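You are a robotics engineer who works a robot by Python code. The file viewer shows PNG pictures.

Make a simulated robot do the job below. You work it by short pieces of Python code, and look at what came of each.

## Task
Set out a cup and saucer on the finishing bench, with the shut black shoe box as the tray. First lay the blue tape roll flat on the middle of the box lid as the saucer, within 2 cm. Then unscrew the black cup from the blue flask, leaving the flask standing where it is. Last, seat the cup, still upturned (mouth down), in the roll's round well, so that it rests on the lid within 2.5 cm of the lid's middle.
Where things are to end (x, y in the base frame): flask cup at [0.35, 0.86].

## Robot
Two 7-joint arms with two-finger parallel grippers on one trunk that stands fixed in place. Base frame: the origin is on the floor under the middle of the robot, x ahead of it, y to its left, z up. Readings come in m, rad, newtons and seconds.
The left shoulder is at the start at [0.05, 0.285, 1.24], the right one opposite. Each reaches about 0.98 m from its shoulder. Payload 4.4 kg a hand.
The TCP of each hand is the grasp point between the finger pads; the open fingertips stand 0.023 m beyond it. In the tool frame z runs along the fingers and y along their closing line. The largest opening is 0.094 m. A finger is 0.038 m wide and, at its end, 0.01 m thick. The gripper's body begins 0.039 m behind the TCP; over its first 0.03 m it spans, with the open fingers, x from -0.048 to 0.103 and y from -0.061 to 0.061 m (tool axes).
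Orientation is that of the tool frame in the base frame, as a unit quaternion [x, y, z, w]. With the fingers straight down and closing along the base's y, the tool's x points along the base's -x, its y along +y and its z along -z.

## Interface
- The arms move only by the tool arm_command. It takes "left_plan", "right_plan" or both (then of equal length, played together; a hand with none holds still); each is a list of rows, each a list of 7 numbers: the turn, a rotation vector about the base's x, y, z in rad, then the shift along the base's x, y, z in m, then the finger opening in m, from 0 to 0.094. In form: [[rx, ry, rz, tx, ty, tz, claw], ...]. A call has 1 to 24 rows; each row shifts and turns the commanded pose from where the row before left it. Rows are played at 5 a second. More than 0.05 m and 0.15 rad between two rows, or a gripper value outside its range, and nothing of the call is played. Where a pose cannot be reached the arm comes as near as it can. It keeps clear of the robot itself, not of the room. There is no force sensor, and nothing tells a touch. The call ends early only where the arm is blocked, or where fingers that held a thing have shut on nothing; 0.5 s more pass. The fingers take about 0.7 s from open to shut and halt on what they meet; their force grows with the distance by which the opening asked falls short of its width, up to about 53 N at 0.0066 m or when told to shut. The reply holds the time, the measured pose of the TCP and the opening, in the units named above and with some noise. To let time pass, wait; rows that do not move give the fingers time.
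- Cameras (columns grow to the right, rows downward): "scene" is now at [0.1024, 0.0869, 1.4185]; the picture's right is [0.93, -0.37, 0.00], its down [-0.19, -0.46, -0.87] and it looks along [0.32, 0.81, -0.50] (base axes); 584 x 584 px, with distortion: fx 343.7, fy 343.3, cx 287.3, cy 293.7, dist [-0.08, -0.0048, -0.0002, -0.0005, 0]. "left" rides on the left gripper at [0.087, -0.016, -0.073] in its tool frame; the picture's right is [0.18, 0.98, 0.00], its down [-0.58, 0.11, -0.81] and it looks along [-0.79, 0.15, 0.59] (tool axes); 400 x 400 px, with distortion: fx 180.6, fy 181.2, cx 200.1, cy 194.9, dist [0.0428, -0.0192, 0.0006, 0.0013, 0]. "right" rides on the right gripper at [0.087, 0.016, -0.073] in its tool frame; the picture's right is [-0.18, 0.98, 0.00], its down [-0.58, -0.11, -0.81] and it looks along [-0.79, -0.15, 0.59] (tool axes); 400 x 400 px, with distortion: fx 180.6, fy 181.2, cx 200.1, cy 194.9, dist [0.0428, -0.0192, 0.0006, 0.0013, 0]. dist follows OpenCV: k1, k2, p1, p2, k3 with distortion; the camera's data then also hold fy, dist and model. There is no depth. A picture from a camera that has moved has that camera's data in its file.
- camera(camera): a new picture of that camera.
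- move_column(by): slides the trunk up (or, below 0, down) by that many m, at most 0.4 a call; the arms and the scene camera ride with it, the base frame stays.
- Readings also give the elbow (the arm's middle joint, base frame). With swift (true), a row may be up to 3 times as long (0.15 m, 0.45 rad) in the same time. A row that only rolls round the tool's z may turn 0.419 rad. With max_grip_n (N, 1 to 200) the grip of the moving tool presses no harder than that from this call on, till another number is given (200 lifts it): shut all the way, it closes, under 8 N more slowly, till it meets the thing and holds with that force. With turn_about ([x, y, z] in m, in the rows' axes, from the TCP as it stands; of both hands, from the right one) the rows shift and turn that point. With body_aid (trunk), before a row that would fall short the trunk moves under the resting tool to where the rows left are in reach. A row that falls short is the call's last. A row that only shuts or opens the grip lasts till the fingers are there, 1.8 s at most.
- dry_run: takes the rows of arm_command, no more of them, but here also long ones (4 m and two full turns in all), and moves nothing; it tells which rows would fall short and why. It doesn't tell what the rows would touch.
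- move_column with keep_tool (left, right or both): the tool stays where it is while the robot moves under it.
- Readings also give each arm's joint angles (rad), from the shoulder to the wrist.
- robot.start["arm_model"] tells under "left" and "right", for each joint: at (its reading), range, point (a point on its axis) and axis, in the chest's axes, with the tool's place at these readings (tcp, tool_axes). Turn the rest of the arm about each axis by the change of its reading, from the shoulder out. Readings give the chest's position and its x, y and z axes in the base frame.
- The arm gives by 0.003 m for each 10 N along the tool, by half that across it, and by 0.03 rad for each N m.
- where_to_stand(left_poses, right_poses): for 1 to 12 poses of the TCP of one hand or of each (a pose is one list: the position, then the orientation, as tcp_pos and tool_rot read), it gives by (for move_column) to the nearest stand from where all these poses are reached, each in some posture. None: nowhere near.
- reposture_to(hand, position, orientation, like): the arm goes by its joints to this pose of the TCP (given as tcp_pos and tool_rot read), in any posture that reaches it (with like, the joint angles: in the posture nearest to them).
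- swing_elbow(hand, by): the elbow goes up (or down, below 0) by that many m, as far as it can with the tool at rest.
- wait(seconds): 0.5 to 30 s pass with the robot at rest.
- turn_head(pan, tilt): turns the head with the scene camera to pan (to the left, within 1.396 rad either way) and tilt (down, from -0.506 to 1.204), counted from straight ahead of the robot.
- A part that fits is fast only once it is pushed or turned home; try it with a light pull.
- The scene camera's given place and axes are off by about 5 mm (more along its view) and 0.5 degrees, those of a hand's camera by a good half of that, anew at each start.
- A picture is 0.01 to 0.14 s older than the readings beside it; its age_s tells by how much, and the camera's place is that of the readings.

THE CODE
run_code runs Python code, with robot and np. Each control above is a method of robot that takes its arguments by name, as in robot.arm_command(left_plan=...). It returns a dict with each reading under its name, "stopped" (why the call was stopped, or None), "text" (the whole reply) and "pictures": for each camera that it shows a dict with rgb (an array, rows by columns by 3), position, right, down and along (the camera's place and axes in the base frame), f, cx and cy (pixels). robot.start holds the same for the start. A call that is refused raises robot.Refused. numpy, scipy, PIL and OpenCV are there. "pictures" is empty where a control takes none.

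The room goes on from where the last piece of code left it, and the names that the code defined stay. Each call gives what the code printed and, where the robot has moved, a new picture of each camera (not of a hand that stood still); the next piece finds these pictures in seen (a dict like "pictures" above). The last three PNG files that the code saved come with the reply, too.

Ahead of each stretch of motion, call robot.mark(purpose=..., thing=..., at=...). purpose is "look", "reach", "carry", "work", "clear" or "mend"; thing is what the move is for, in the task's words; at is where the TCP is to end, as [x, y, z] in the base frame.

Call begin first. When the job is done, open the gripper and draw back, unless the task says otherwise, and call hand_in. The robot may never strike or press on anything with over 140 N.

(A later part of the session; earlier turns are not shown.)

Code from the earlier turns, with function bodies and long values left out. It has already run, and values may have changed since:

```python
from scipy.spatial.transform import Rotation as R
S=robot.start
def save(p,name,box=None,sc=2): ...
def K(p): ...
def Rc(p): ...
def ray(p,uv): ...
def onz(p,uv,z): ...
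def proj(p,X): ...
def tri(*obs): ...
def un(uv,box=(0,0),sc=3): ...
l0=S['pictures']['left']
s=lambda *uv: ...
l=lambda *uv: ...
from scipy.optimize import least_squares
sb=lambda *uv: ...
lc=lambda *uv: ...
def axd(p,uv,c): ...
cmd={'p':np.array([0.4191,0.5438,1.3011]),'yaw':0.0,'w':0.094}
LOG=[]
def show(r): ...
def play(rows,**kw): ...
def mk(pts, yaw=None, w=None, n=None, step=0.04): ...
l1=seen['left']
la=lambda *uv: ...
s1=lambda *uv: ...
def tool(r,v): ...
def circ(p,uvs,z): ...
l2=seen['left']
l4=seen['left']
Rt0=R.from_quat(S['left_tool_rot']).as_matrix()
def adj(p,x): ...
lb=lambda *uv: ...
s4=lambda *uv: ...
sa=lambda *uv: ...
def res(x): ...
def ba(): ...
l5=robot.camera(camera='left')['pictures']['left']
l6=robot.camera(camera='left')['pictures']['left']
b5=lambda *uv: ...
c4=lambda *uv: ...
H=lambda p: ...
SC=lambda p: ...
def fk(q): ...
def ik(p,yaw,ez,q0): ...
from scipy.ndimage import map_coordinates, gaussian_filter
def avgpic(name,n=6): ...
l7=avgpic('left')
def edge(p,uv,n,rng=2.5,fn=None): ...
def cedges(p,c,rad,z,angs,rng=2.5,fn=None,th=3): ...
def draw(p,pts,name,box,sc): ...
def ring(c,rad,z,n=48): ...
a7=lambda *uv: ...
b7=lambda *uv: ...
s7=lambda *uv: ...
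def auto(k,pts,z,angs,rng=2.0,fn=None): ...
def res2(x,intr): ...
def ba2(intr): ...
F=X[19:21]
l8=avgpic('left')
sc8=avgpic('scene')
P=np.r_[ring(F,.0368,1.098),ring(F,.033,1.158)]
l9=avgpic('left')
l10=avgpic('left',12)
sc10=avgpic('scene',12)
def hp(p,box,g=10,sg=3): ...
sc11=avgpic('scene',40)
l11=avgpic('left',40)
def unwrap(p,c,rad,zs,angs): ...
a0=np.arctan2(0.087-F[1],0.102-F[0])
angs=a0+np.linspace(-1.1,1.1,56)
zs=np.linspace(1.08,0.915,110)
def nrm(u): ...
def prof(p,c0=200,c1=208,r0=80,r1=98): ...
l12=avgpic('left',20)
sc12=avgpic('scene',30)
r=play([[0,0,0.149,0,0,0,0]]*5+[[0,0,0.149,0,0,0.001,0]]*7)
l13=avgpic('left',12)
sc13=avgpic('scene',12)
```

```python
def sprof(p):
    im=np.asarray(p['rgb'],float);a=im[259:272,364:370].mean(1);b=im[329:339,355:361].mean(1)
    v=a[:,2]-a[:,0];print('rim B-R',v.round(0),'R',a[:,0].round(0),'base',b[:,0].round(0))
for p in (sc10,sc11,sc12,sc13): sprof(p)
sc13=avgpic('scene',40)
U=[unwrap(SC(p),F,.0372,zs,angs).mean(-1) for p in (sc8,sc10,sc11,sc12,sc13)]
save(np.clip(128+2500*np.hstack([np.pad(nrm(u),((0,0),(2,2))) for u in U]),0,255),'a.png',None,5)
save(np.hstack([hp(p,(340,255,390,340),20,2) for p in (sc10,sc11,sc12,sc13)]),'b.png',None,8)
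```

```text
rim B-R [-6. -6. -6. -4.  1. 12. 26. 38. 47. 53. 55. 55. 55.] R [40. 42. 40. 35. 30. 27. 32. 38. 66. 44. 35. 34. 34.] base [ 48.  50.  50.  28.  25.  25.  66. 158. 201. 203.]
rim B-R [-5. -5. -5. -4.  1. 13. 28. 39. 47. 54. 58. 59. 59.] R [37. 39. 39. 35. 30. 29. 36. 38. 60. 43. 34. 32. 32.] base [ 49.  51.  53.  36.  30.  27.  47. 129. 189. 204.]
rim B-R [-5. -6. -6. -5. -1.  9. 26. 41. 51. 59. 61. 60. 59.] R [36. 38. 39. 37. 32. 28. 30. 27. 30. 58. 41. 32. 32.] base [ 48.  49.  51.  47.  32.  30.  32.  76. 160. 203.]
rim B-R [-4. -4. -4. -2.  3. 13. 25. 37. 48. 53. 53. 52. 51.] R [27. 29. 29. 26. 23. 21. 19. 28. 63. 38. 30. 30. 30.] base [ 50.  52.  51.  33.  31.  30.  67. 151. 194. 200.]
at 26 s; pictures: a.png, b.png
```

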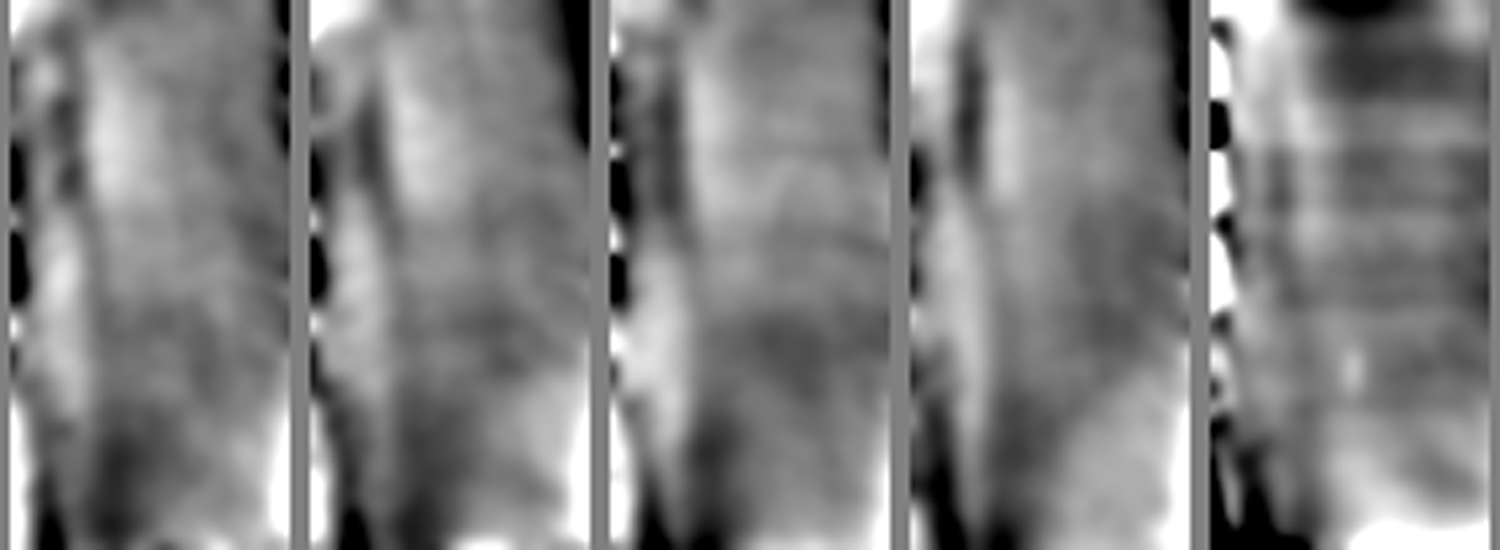

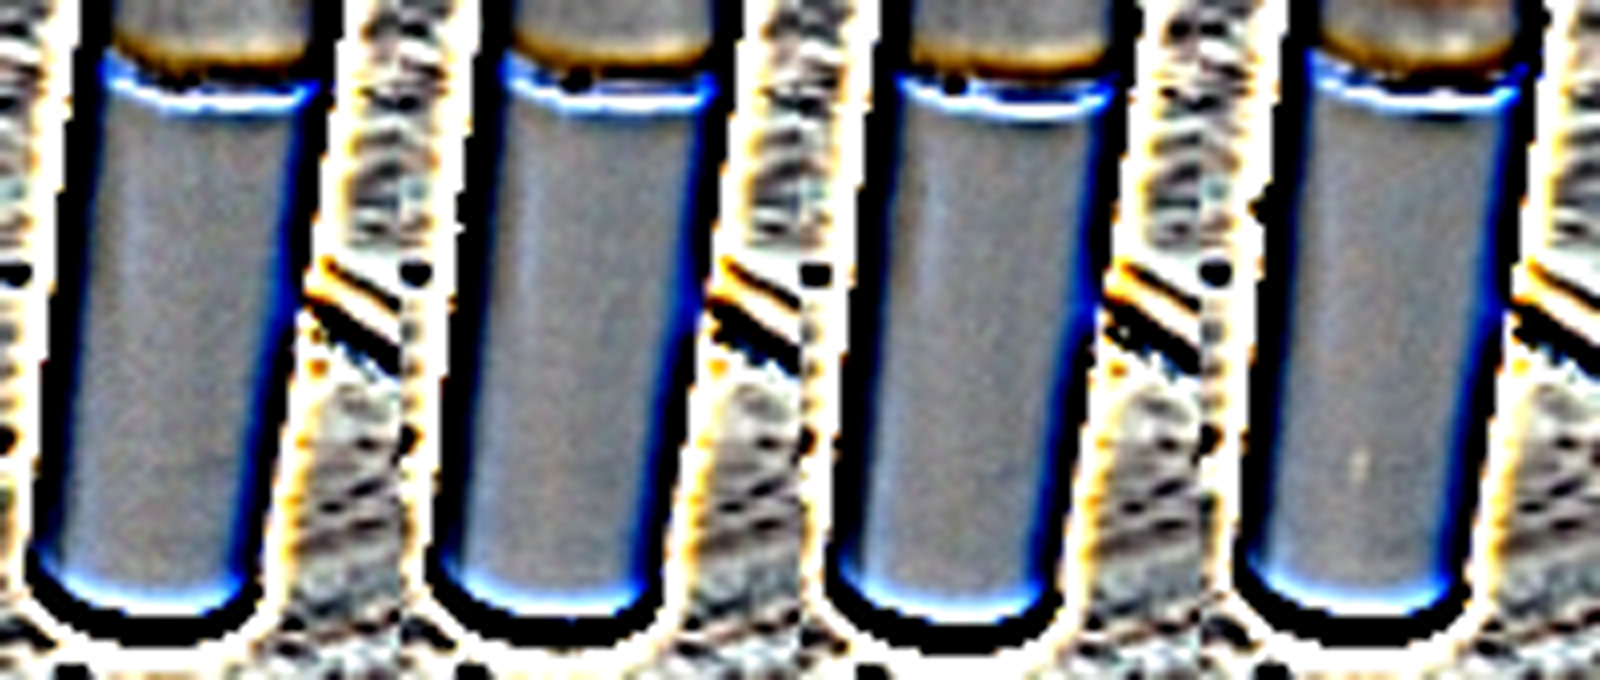

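```python
Ml=Rt0.T@Rc(l0)
def ypr(p): return (R.from_matrix(Rc(p)@Ml.T)*R.from_quat([0,1,0,0]).inv()).as_euler('zyx').round(4)
for nme,p,y in (('0',l0,0),('1',l1,0),('2',l2,0),('4',l4,0),('6',l6,0),('7',l7,-2.8),('8',l8,-2.8),('9',l9,-2.8),('10',l10,-2.8),('11',l11,-2.4),('12',l12,-2.29),('13',l13,-0.502)): print(nme,ypr(p)-[y,0,0])
l13=avgpic('left',40)
save(np.hstack([hp(p,(155,10,255,110),30,2).mean(-1) for p in (l11,l12,l13)]),'a.png',None,5)
save(np.hstack([hp(p,(40,135,150,300),12,2.5).mean(-1) for p in (l4,l5,l6)]),'b.png',None,5)
save(np.hstack([hp(p,(340,255,390,340),30,1.5).mean(-1) for p in (sc11,sc12,sc13)]),'c.png',None,10)
```

```text
0 [ 0.002  0.    -0.   ]
1 [-0.0019 -0.0009 -0.0035]
2 [-0.0015  0.0008 -0.0024]
4 [-0.0002 -0.0041 -0.0005]
6 [-0.0013 -0.0027  0.0013]
7 [ 0.0061  0.0009 -0.0012]
8 [ 0.0074  0.0015 -0.0029]
9 [ 0.0067  0.0019 -0.0036]
10 [ 0.0075 -0.0032  0.0011]
11 [-0.0095 -0.004  -0.0045]
12 [-0.0123 -0.0037 -0.0026]
13 [-0.0101 -0.0019  0.0041]
at 26 s; pictures: a.png, b.png, c.png
```

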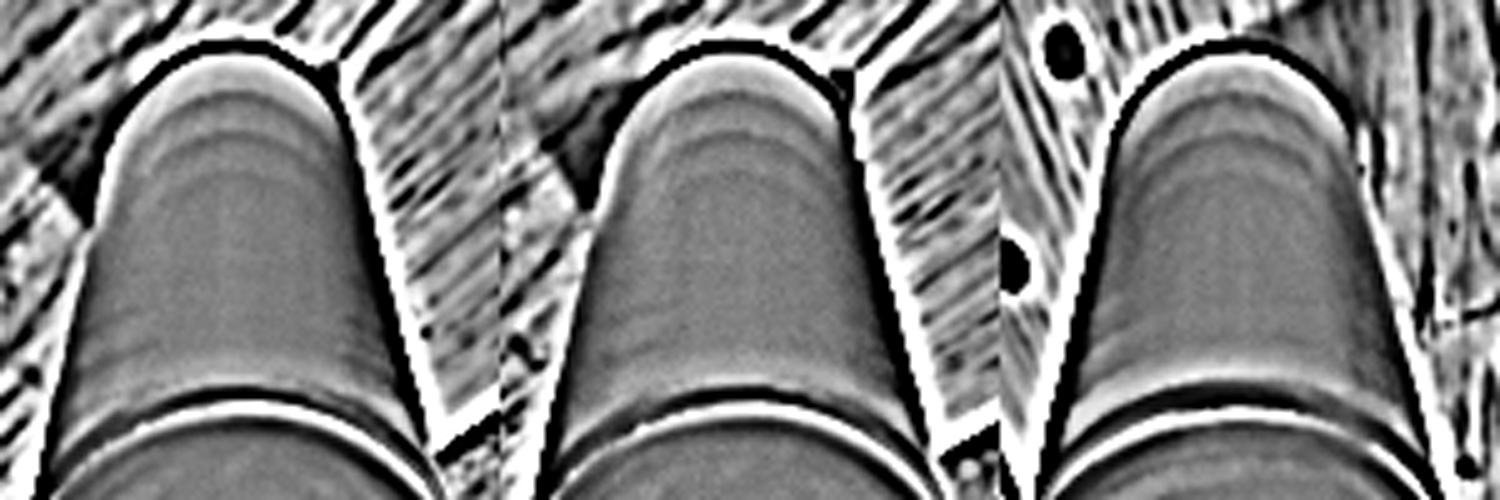

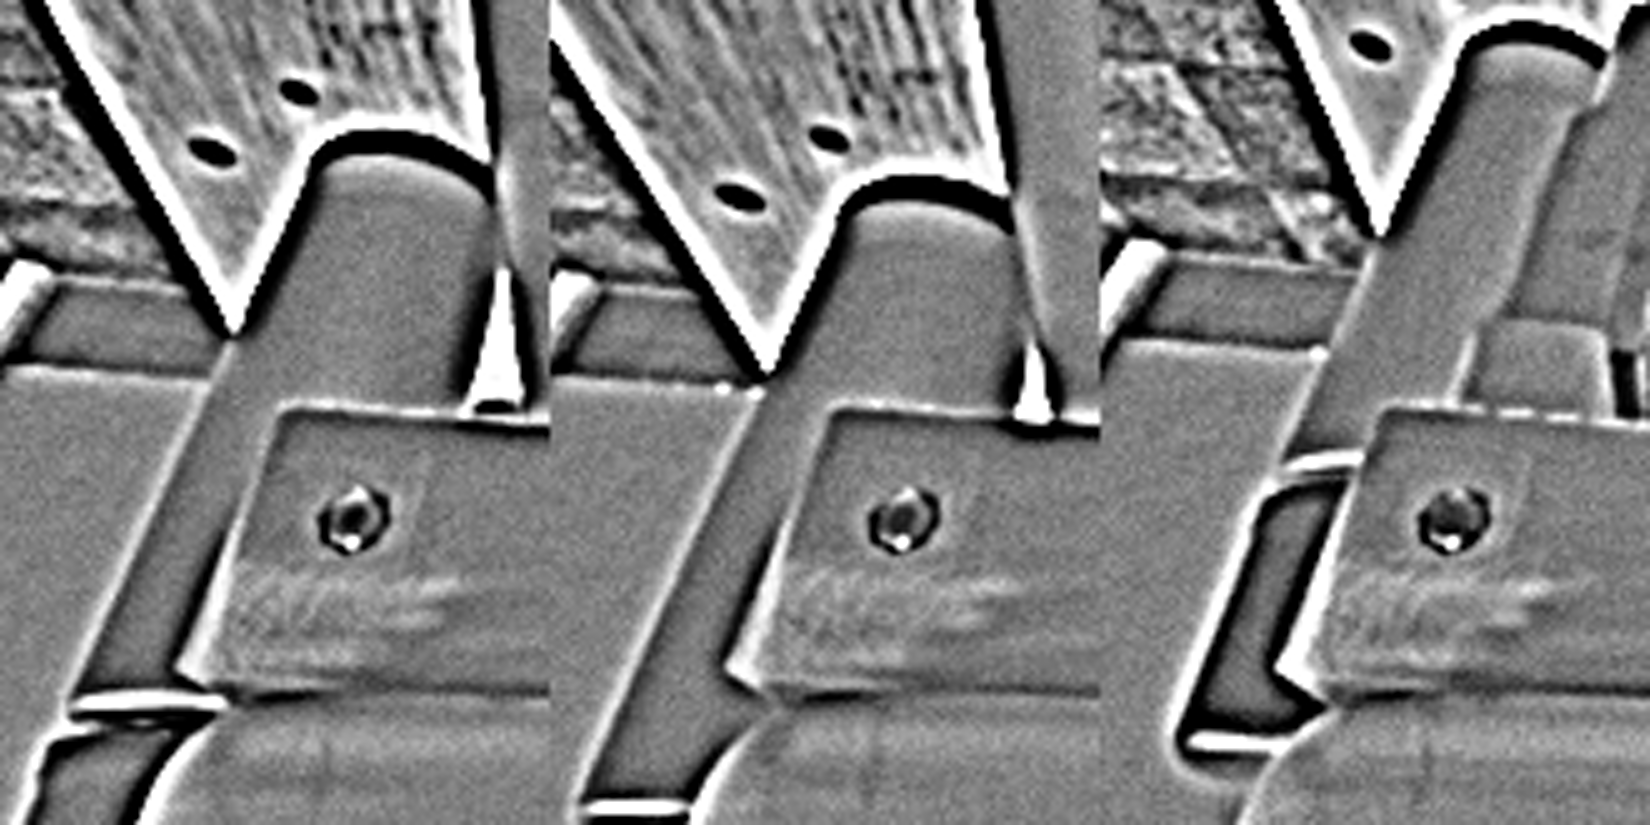

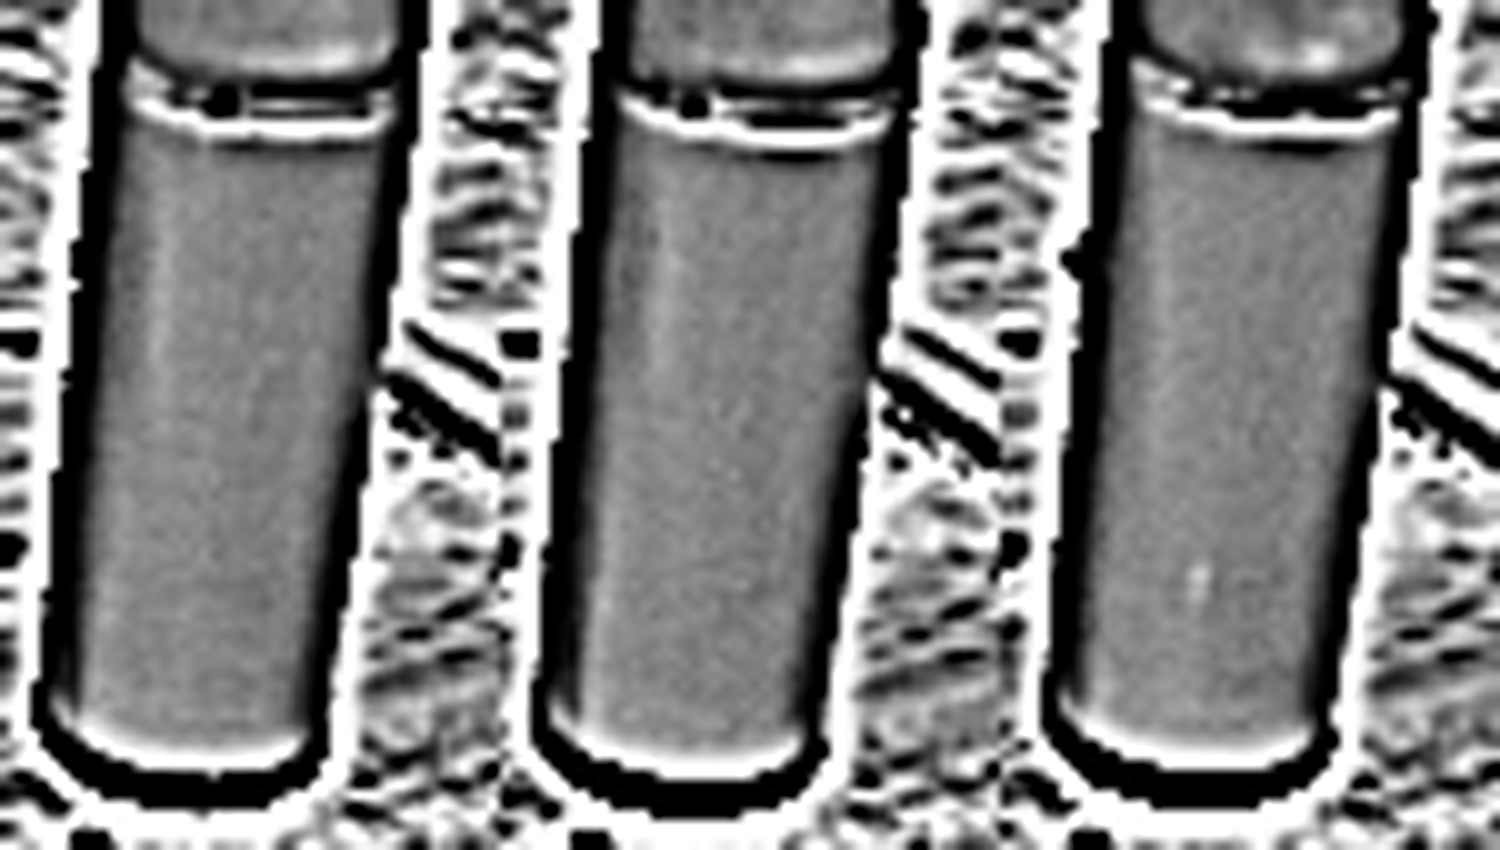

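```python
r=play([[0,0,0.149,0,0,0,0]]*2)
l14=avgpic('left',12);sc14=avgpic('scene',40);r14=r
print(ypr(l14)-[cmd['yaw'],0,0])
save(np.hstack([hp(p,(340,255,390,340),30,1.5).mean(-1) for p in (sc13,sc14)]),'c.png',None,10)
sprof(sc14)
```

```text
t 26.5 stop None tcp [0.5471, 0.695, 1.1542] err [ 0.2 -1.3  9.2] ypr [-0.2105 -0.0006  0.006 ] cmdyaw -0.204 w 0.0724
  q [1.197, 1.333, -0.922, 1.414, 1.435, -1.838, -0.176] elbow [0.1617, 0.6908, 1.2109] chest [-0.0009, -0.0019, 1.2408]
[-0.0065  0.      0.0038]
rim B-R [-4. -4. -4. -3.  3. 13. 25. 39. 52. 58. 58. 57. 57.] R [28. 30. 30. 27. 24. 24. 22. 36. 67. 40. 30. 30. 31.] base [ 49.  52.  48.  32.  31.  33.  73. 153. 191. 197.]
at 26 s; pictures: scene, left, c.png
```

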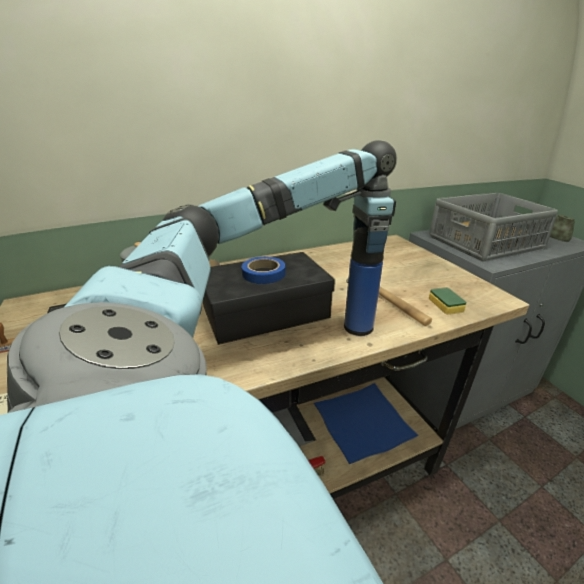

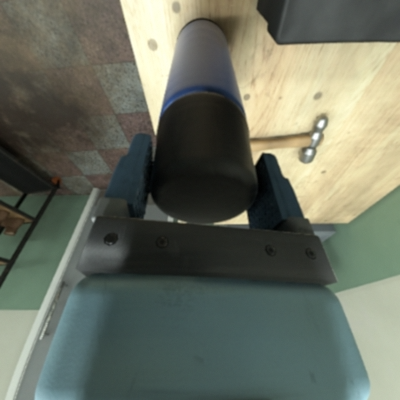

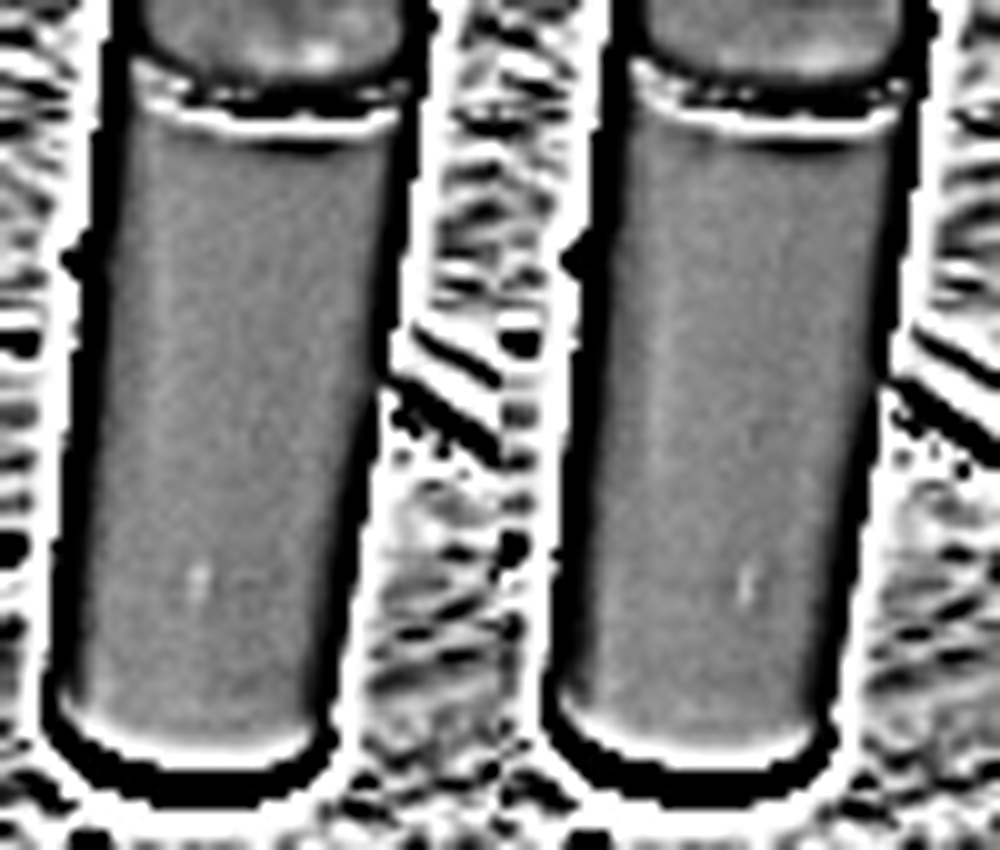

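```python
robot.mark(purpose='mend',thing='black cup',at=[0.5472,0.6958,1.154])
r=play([[0,0,0,0.0013,0.0007,-0.006,0]]*2+[[0,0,0,0.0012,0.0006,-0.005,0]]+[[0,0,0.149,0,0,0,0]]*2)
l15=avgpic('left',12);sc15=avgpic('scene',30);r15=r
print(ypr(l15)-[cmd['yaw'],0,0],r['chest axes'])
save(np.hstack([hp(p,(340,255,390,340),30,1.5).mean(-1) for p in (sc14,sc15)]),'c.png',None,10)
sprof(sc15)
draw(l15,proj(H(l15),P),'a.png',(100,0,320,250),5)
```

```text
t 27.9 stop None tcp [0.5466, 0.694, 1.1538] err [-4.1 -4.3 25.8] ypr [ 0.07   -0.018   0.0006] cmdyaw 0.094 w 0.0724
  q [1.176, 1.33, -0.902, 1.405, 1.431, -1.82, 0.094] elbow [0.1611, 0.6919, 1.2077] chest [-0.0045, -0.0033, 1.2411]
[-0.024  -0.0174  0.0004] [[1.0, -0.0001, 0.004], [0.0, 1.0, 0.005], [-0.004, -0.005, 1.0]]
rim B-R [-5. -5. -6. -5. -1. 11. 27. 41. 50. 57. 59. 59. 58.] R [31. 32. 34. 33. 27. 22. 27. 26. 32. 50. 38. 31. 31.] base [ 47.  49.  51.  33.  28.  26.  45. 120. 180. 197.]
at 28 s; pictures: scene, right, left, c.png, a.png
```

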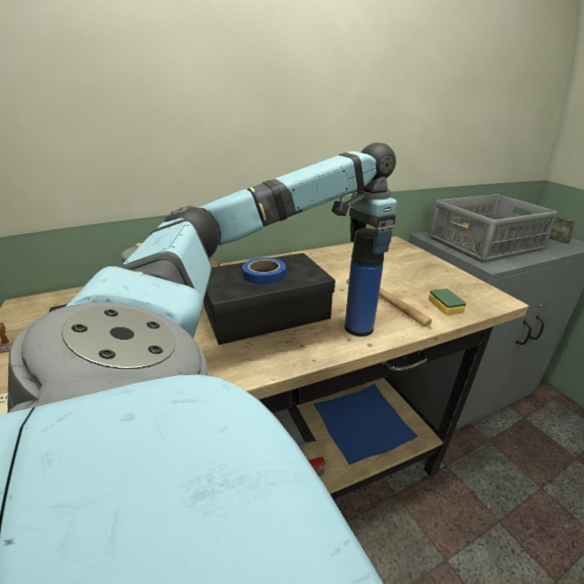

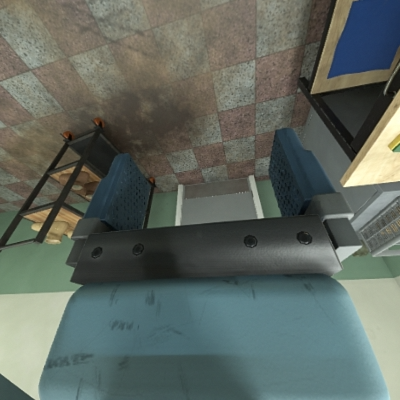

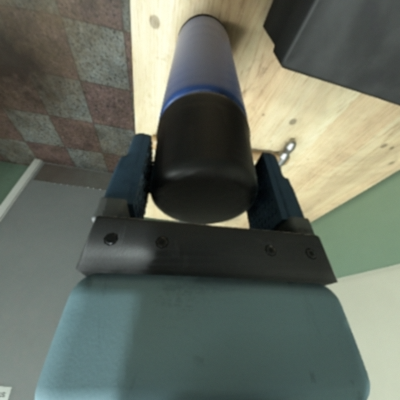

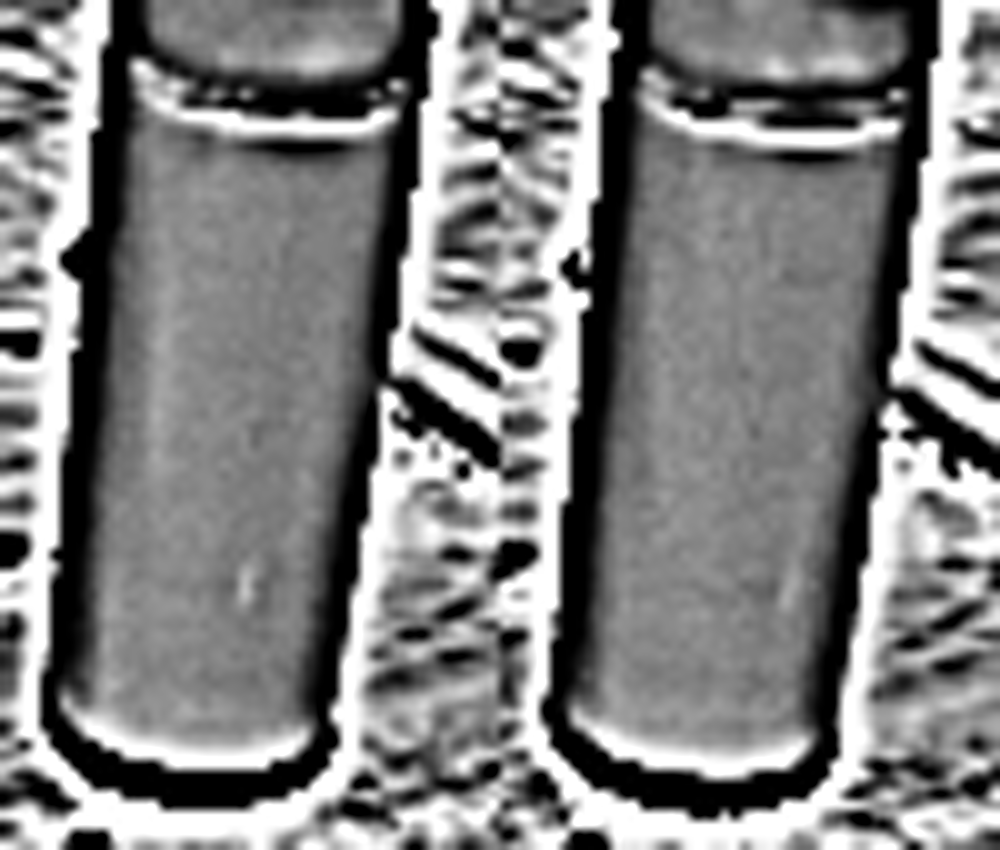

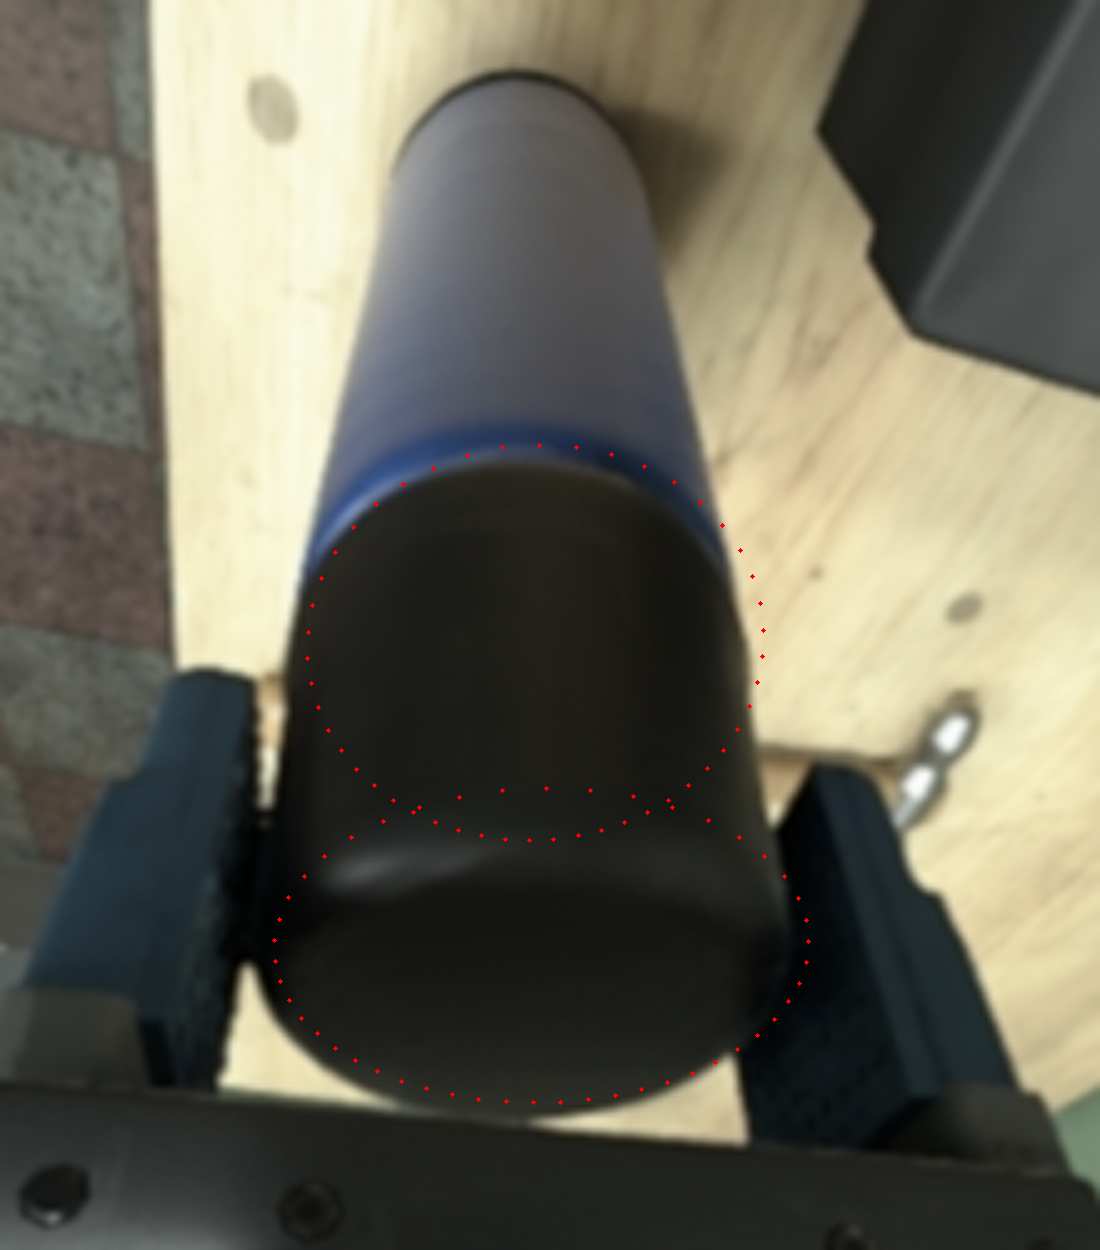

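```python
def fkg(side,q):
    A=S['arm_model'][side];p=np.array(A['tcp']);M=np.array(A['tool_axes']).T;e=np.array(A['point'][3]);w=np.array(A['point'][5])
    for i in range(6,-1,-1):
        a=np.array(A['axis'][i]);Qm=R.from_rotvec(a/np.linalg.norm(a)*(q[i]-A['at'][i])).as_matrix();c=np.array(A['point'][i])
        p=c+Qm@(p-c);M=Qm@M
        if i<3:e=c+Qm@(e-c)
        if i<5:w=c+Qm@(w-c)
    o=np.array([0.0003,-0.0012,1.24]);return p+o,M,e+o,w+o
def jac(side,q):
    q=np.array(q,float);p=fkg(side,q)[0];return np.array([(fkg(side,q+1e-5*np.eye(7)[i])[0]-p)/1e-5 for i in range(7)]).T
for nme,side,q in (('startL','left',S['left_joint angles']),('startR','right',S['right_joint angles']),('now','left',r['left_joint angles'])):
    J=jac(side,q);print(nme,J[2].round(3),(J**2).sum(1).round(3))
# farthest the right TCP gets toward the flask
from scipy.optimize import minimize
rg=S['arm_model']['right']['range'];best=None
for k in range(12):
    q0=np.array([np.random.uniform(*a) for a in rg]);f=minimize(lambda q:np.linalg.norm(fkg('right',q)[0]-[0.547,0.695,1.2]),q0,bounds=rg)
    if best is None or f.fun<best.fun:best=f
print(best.fun,best.x.round(2),fkg('right',best.x)[0])
```

```text
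startL [ 0.369  0.257  0.36  -0.162 -0.     0.    -0.   ] [0.054 0.133 0.358]
startR [ 0.378  0.128  0.372 -0.151 -0.     0.    -0.   ] [0.267 0.181 0.32 ]
now [ 0.501  0.159  0.395  0.06   0.     0.002 -0.   ] [0.184 0.401 0.436]
0.24504367628103096 [ 1.49 -0.4  -1.57  1.07 -0.01 -0.05  2.17] [0.51084279 0.45265607 1.20291161]
at 28 s; pictures: none, as the robot has not moved
```

```python
r=play([[0,0,0,0.003,0.0013,-0.005,0],[0,0,0,0.003,0.0013,-0.0045,0]]+[[0,0,0.10,0,0,0,0]]*2)
l16=avgpic('left',12);sc16=avgpic('scene',30);r16=r
print(ypr(l16)-[cmd['yaw'],0,0],r['chest axes'])
save(np.hstack([hp(p,(340,255,390,340),30,1.5).mean(-1) for p in (sc14,sc15,sc16)]),'c.png',None,10)
sprof(sc16)
draw(l16,proj(H(l16),P),'a.png',(100,0,320,250),5)
```

```text
t 29.0 stop None tcp [0.5536, 0.6928, 1.1523] err [-3.1 -8.1 33.8] ypr [ 0.2748 -0.0221  0.001 ] cmdyaw 0.294 w 0.0723
  q [1.21, 1.321, -0.944, 1.384, 1.435, -1.805, 0.293] elbow [0.1659, 0.6878, 1.2076] chest [-0.0054, -0.0075, 1.2398]
[-0.0178 -0.0224  0.003 ] [[1.0, -0.0001, 0.0054], [0.0001, 1.0, 0.008], [-0.0054, -0.008, 1.0]]
rim B-R [-5. -5. -5. -5. -1.  9. 25. 39. 48. 54. 55. 54. 53.] R [30. 32. 32. 31. 27. 24. 28. 25. 28. 43. 36. 32. 32.] base [ 43.  44.  41.  26.  22.  25.  58. 131. 175. 185.]
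at 29 s; pictures: scene, right, left, c.png, a.png
```

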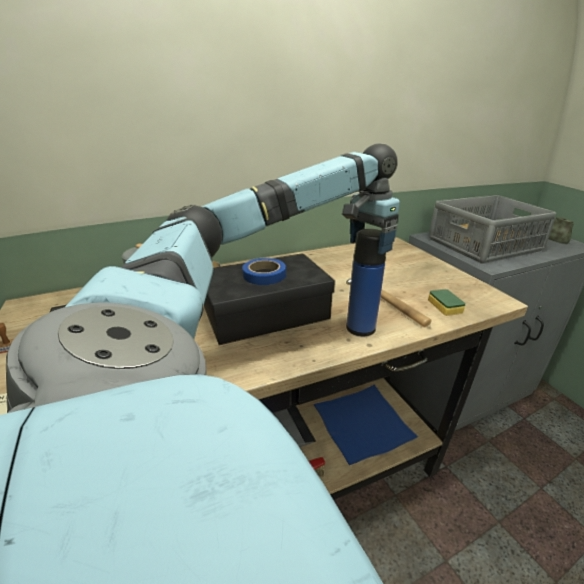

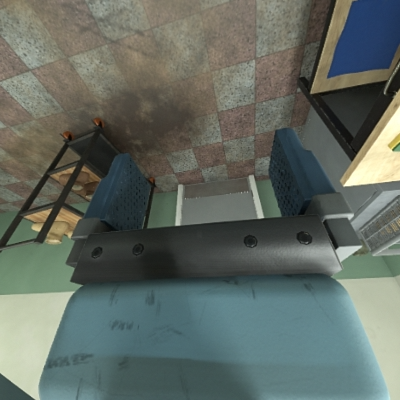

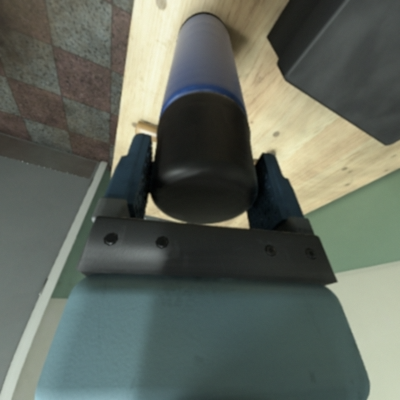

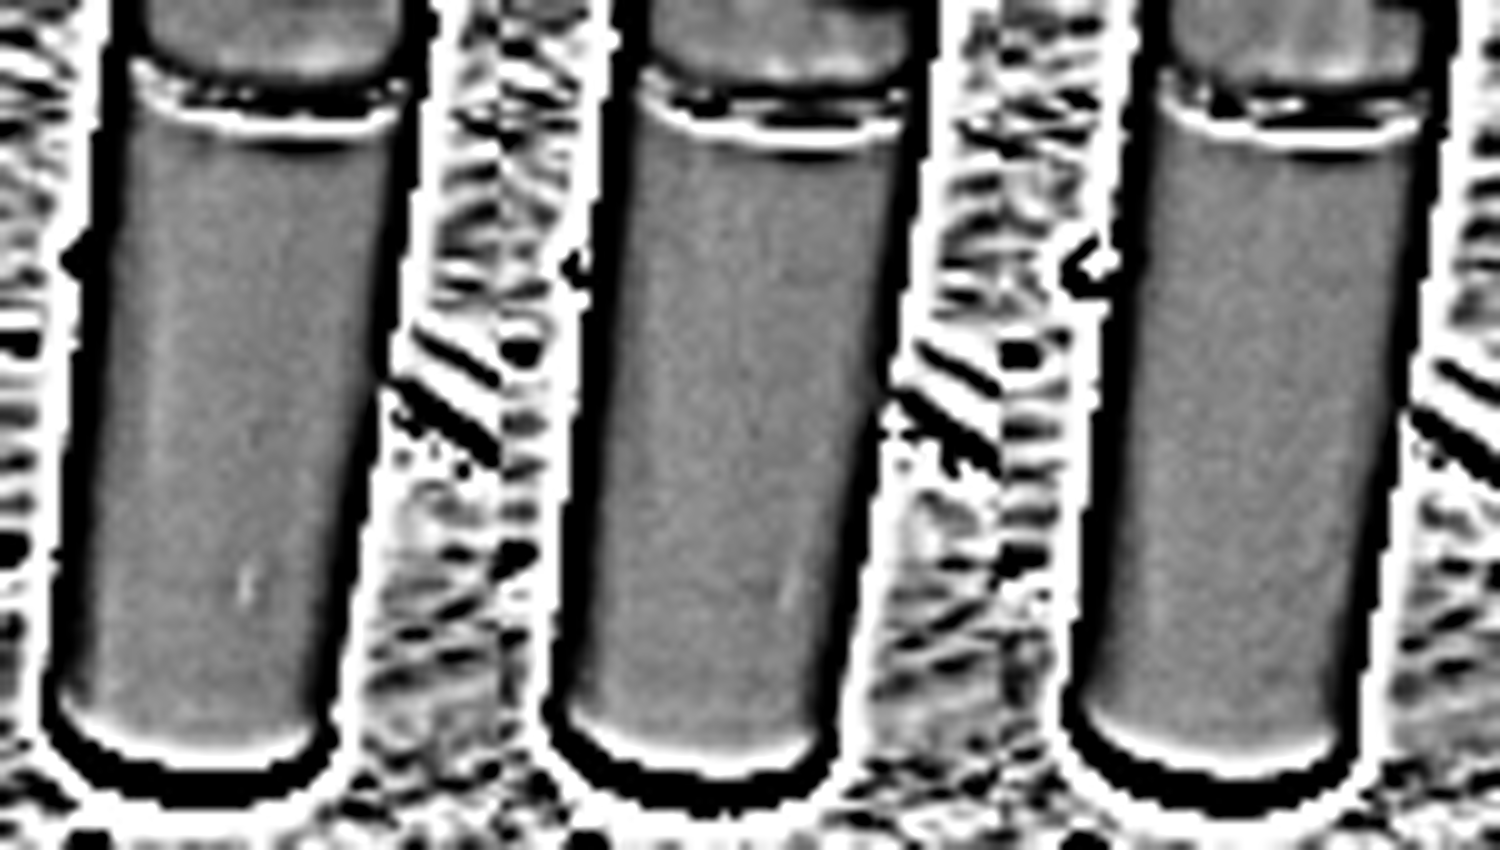

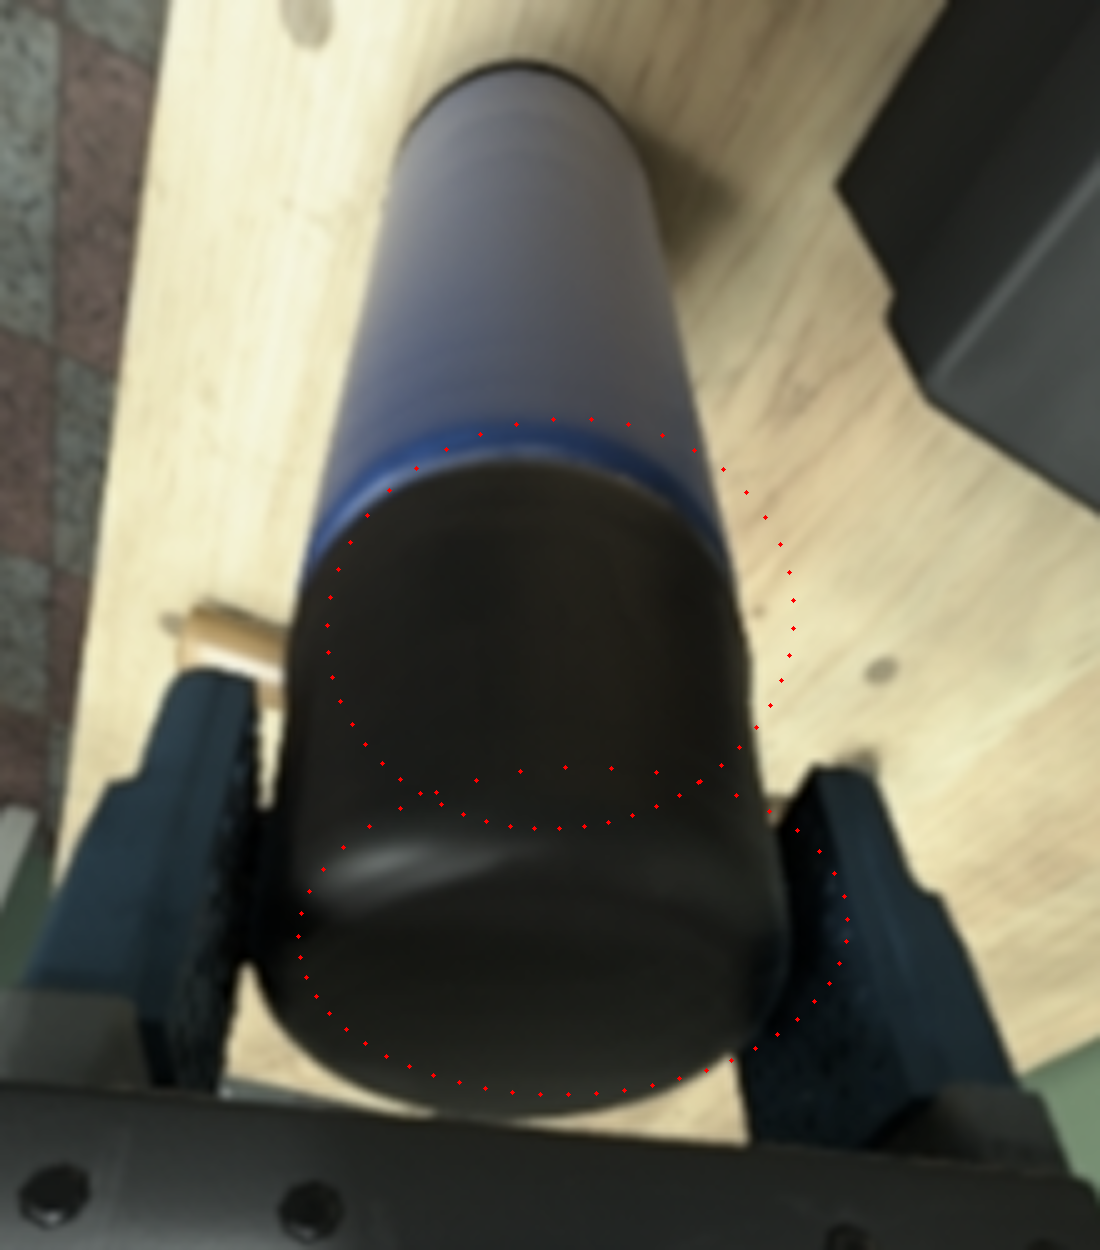

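```python
def ikg(side,p,Mt,q0,wq=0.003):
    rg=np.array(S['arm_model'][side]['range']);q0=np.clip(q0,rg[:,0]+.02,rg[:,1]-.02)
    def f(q):
        a,M,e,w=fkg(side,q);return np.r_[a-p,0.3*R.from_matrix(M@Mt.T).as_rotvec(),wq*(q-q0)]
    s_=least_squares(f,q0,bounds=(rg[:,0]+.01,rg[:,1]-.01));return s_.x,np.linalg.norm(s_.fun[:6])
def side_rot(head,up):
    z=np.array([np.cos(head),np.sin(head),0]);x=np.array([0,0,up]);return np.array([x,np.cross(z,x),z]).T
qr=np.array(S['right_joint angles']);Rr0=R.from_quat(S['right_tool_rot'])
for M_ in ([0.52,0.36,1.06],[0.52,0.32,1.06],[0.54,0.30,1.06]):
  for head in (1.35,1.57):
    for up in (1,-1):
        q,e=ikg('right',np.array(M_),side_rot(head,up),qr);print(M_,head,up,q.round(2),round(e,4),fkg('right',q)[2].round(2),np.linalg.norm((R.from_matrix(side_rot(head,up))*Rr0.inv()).as_rotvec()).round(2))
print(cmd, r['right_tcp_pos'])
```

```text
[0.52, 0.36, 1.06] 1.35 1 [ 1.18 -0.17 -1.57  1.3  -0.69 -0.13 -1.27] 0.0001 [ 0.43 -0.19  1.08] 2.23
[0.52, 0.36, 1.06] 1.35 -1 [ 1.02 -0.19 -1.38  1.3  -2.62  0.12 -2.7 ] 0.0001 [ 0.4  -0.19  1.03] 1.97
[0.52, 0.36, 1.06] 1.57 1 [ 0.99 -0.21 -1.29  1.21 -1.08  0.31 -1.14] 0.0001 [ 0.39 -0.18  1.02] 2.1
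[0.52, 0.36, 1.06] 1.57 -1 [ 1.35 -0.19 -1.76  1.21 -2.29 -0.25 -2.59] 0.0001 [ 0.45 -0.19  1.15] 2.09
[0.52, 0.32, 1.06] 1.35 1 [ 1.19 -0.07 -1.59  1.41 -0.66 -0.16 -1.28] 0.0001 [ 0.44 -0.24  1.09] 2.23
[0.52, 0.32, 1.06] 1.35 -1 [ 1.01 -0.09 -1.38  1.41 -2.62  0.14 -2.69] 0.0001 [ 0.4  -0.23  1.02] 1.97
[0.52, 0.32, 1.06] 1.57 1 [ 1.   -0.1  -1.32  1.33 -1.08  0.28 -1.1 ] 0.0001 [ 0.4  -0.22  1.02] 2.1
[0.52, 0.32, 1.06] 1.57 -1 [ 1.34 -0.09 -1.74  1.33 -2.31 -0.22 -2.61] 0.0001 [ 0.45 -0.23  1.14] 2.09
[0.54, 0.3, 1.06] 1.35 1 [ 0.63 -0.23 -0.89  1.41 -2.03  0.52 -0.66] 0.0002 [ 0.3  -0.17  0.92] 2.23
[0.54, 0.3, 1.06] 1.35 -1 [ 1.05 -0.04 -1.4   1.41 -2.54  0.1  -2.72] 0.0001 [ 0.42 -0.25  1.04] 1.97
[0.54, 0.3, 1.06] 1.57 1 [ 0.98 -0.08 -1.27  1.32 -1.08  0.35 -1.13] 0.0001 [ 0.4  -0.23  1.01] 2.1
[0.54, 0.3, 1.06] 1.57 -1 [ 1.37 -0.06 -1.77  1.32 -2.32 -0.28 -2.56] 0.0001 [ 0.46 -0.24  1.15] 2.09
{'p': array([0.5567, 0.7009, 1.1185]), 'yaw': np.float64(0.294), 'w': np.float64(0.0)} [0.4228, 0.0545, 1.3478]
at 29 s; pictures: none, as the robot has not moved
```

```python
DOWN=R.from_quat([0,1,0,0])
def Lrot(yaw,tilt=(0,0)): return R.from_rotvec([0,0,yaw])*DOWN*R.from_rotvec([tilt[0],tilt[1],0])
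C={'left':{'p':cmd['p'].copy(),'R':Lrot(cmd['yaw']),'w':0.0},'right':{'p':np.array(S['right_tcp_pos']),'R':DOWN,'w':0.094}}
from math import comb
def path(c,pts,Rt=None,w=None,n=10,ease=0.5):
    Pn=np.array([c['p']]+[np.array(p,float) for p in pts]);N=len(Pn)-1;t=np.linspace(0,1,400)[:,None]
    B=sum(comb(N,i)*t**i*(1-t)**(N-i)*Pn[i] for i in range(N+1))
    L=np.r_[0,np.cumsum(np.linalg.norm(np.diff(B,axis=0),axis=1))]+np.linspace(0,1e-9,400)
    rv=np.zeros(3) if Rt is None else (Rt*c['R'].inv()).as_rotvec();w=c['w'] if w is None else w
    u=np.linspace(0,1,n+1);u=(1-ease)*u+ease*(3*u**2-2*u**3)
    Y=np.array([np.interp(u*L[-1],L,B[:,k]) for k in range(3)]).T
    return [[float(v) for v in (*(rv*(u[i+1]-u[i])),*(Y[i+1]-Y[i]),c['w']+(w-c['w'])*u[i+1])] for i in range(n)]
def after(c,rows):
    c=dict(c)
    for a in rows: c['p']=c['p']+np.array(a[3:6]);c['R']=R.from_rotvec(a[:3])*c['R'];c['w']=a[6]
    return c
def go(left=None,right=None,**kw):
    if left is not None: kw['left_plan']=[[float(v) for v in a] for a in left]
    if right is not None: kw['right_plan']=[[float(v) for v in a] for a in right]
    r=robot.arm_command(**kw);LOG.append(r)
    for sd,rows in (('left',left),('right',right)):
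        if rows is not None: C[sd]=after(C[sd],rows)
    rep(r);return r
def rep(r):
    print('t',r['time'],'stopped',r['stopped'],'chest',r['chest position'])
    for sd in C:
        print(sd,r[sd+'_tcp_pos'],'err mm',((np.array(r[sd+'_tcp_pos'])-C[sd]['p'])*1000).round(1),'rot err',(R.from_quat(r[sd+'_tool_rot'])*C[sd]['R'].inv()).as_rotvec().round(4),'w',r[sd+'_gripper_width'],'\n   q',r[sd+'_joint angles'],r[sd+'_elbow'])
MP=np.array([0.50,0.33]);head=1.8;hd=np.array([np.cos(head),np.sin(head),0]);RR=R.from_matrix(side_rot(head,1))
G=np.r_[MP,1.08]-0.008*hd
lift=[[0,0,0,-0.0015,-0.004,0.018,0]]*2+[[0,0,0,0,0,0.015,0]]*2
c1=after(C['left'],lift)
Lrows=path(c1,[[0.55,0.67,1.23],[0.51,0.42,1.225],[*MP,1.225]],Lrot(-0.6),n=18)
Rrows=path(C['right'],[[0.50,0.09,1.22],G-0.16*hd,G-0.08*hd],RR,n=18)
print(np.linalg.norm(np.array(Rrows)[:,:3],axis=1).max())
d=robot.dry_run(left_plan=lift+Lrows+[[0,0,0,0,0,0,0],[0,0,1.5,0,0,0,0]],right_plan=[[0,0,0,0,0,0,.094]]*4+Rrows+[[0,0,0,*[float(v) for v in 0.09*hd],.094],[0,0,0,0,0,0,0]]);print(d['text'])
```

```text
0.13629599650699942
every row is in reach
at 29 s; pictures: scene
```

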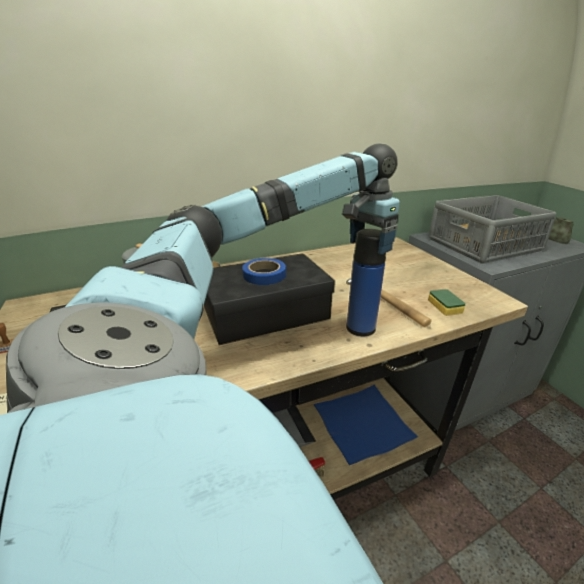

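```python
sc16=avgpic('scene',80)
def fitc(p):
    p=SC(p);pts=[]
    for z in np.linspace(0.93,1.0,8):
        for sg in (-1,1):
            a=a0+sg*1.52;u=proj(p,[[.55+.0372*np.cos(a),.695+.0372*np.sin(a),z]])[0]
            uv,g,t=edge(p,u,[1,0.12],3.5);pts.append(uv)
    tv=np.array([-np.sin(a0),np.cos(a0)])
    f=least_squares(lambda x:[axd(p,uv,F+x[0]*tv)[0]-x[1] for uv in pts],[0,0.037]);return F+f.x[0]*tv
U=[]
for p in (sc13,sc14,sc15,sc16):
    c=fitc(p);print(c);u=np.log(unwrap(SC(p),c,.0372,np.linspace(1.08,0.915,110),angs)[...,:2].mean(-1))
    u=u-gaussian_filter(u,(0,3));u=u-gaussian_filter(u,(15,0));U.append(gaussian_filter(u,(2,0.5)))
save(np.clip(128+6000*np.hstack([np.pad(u,((0,0),(2,2))) for u in U]),0,255),'a.png',None,6)
```

```text
[0.54883057 0.69433145]
[0.54895577 0.69423986]
[0.54994327 0.6935174 ]
[0.5539745  0.69056812]
at 29 s; pictures: a.png
```

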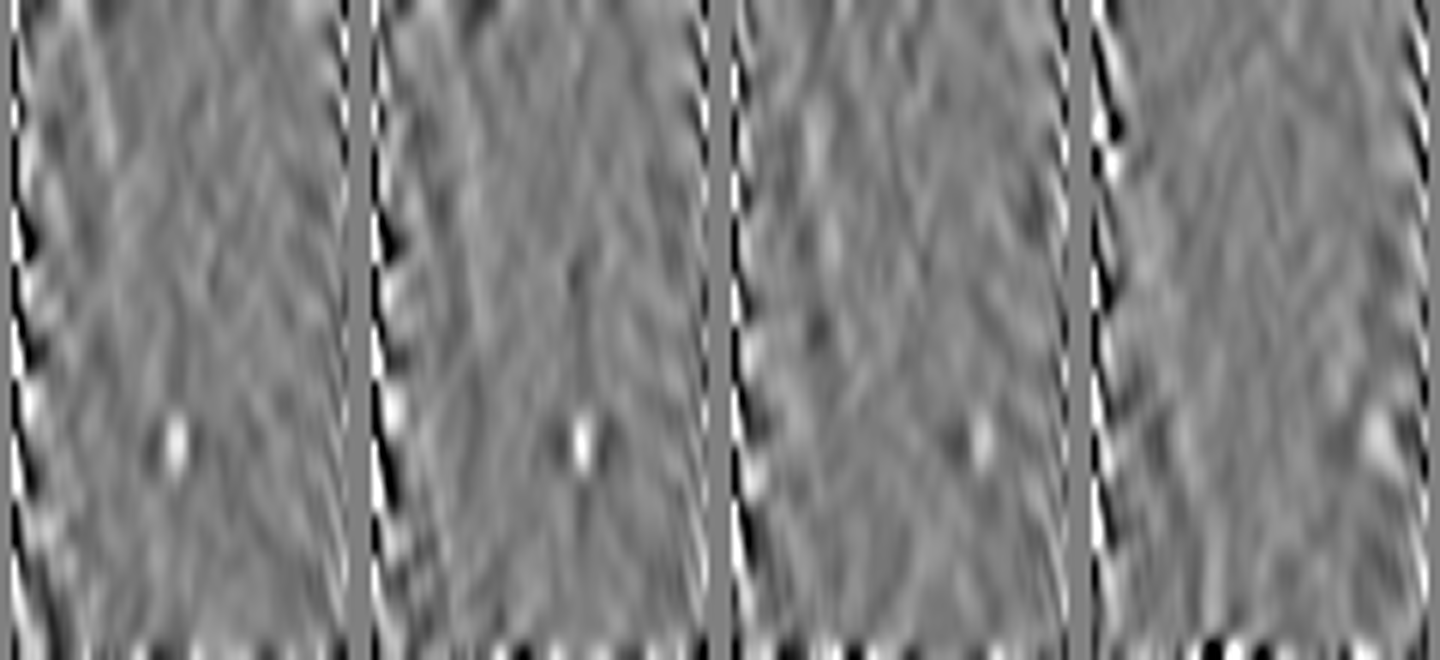

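```python
robot.mark(purpose='mend',thing='blue flask',at=[0.50,0.33,1.225])
r=go(lift)
l17=avgpic('left',6);sc17=avgpic('scene',6)
save(np.hstack([p['rgb'][0:240,130:280] for p in (l9,l17)]),'a.png',None,5)
```

```text
t 30.6 stopped None chest [0.0005, 0.0008, 1.2404]
left [0.5519, 0.6942, 1.1841] err mm [-1.8  1.3 -0.4] rot err [-0.0023  0.0017  0.0051] w 0.0681 
   q [1.269, 1.302, -0.911, 1.386, 1.419, -1.915, 0.328] [0.176, 0.6863, 1.2135]
right [0.4285, 0.0626, 1.347] err mm [-0.3 -1.   1.1] rot err [0.    0.    0.002] w 0.0941 
   q [1.951, 0.136, -1.309, 1.672, -1.15, 1.824, -1.499] [0.4345, -0.3225, 1.4015]
at 31 s; pictures: scene, right, left, a.png
```

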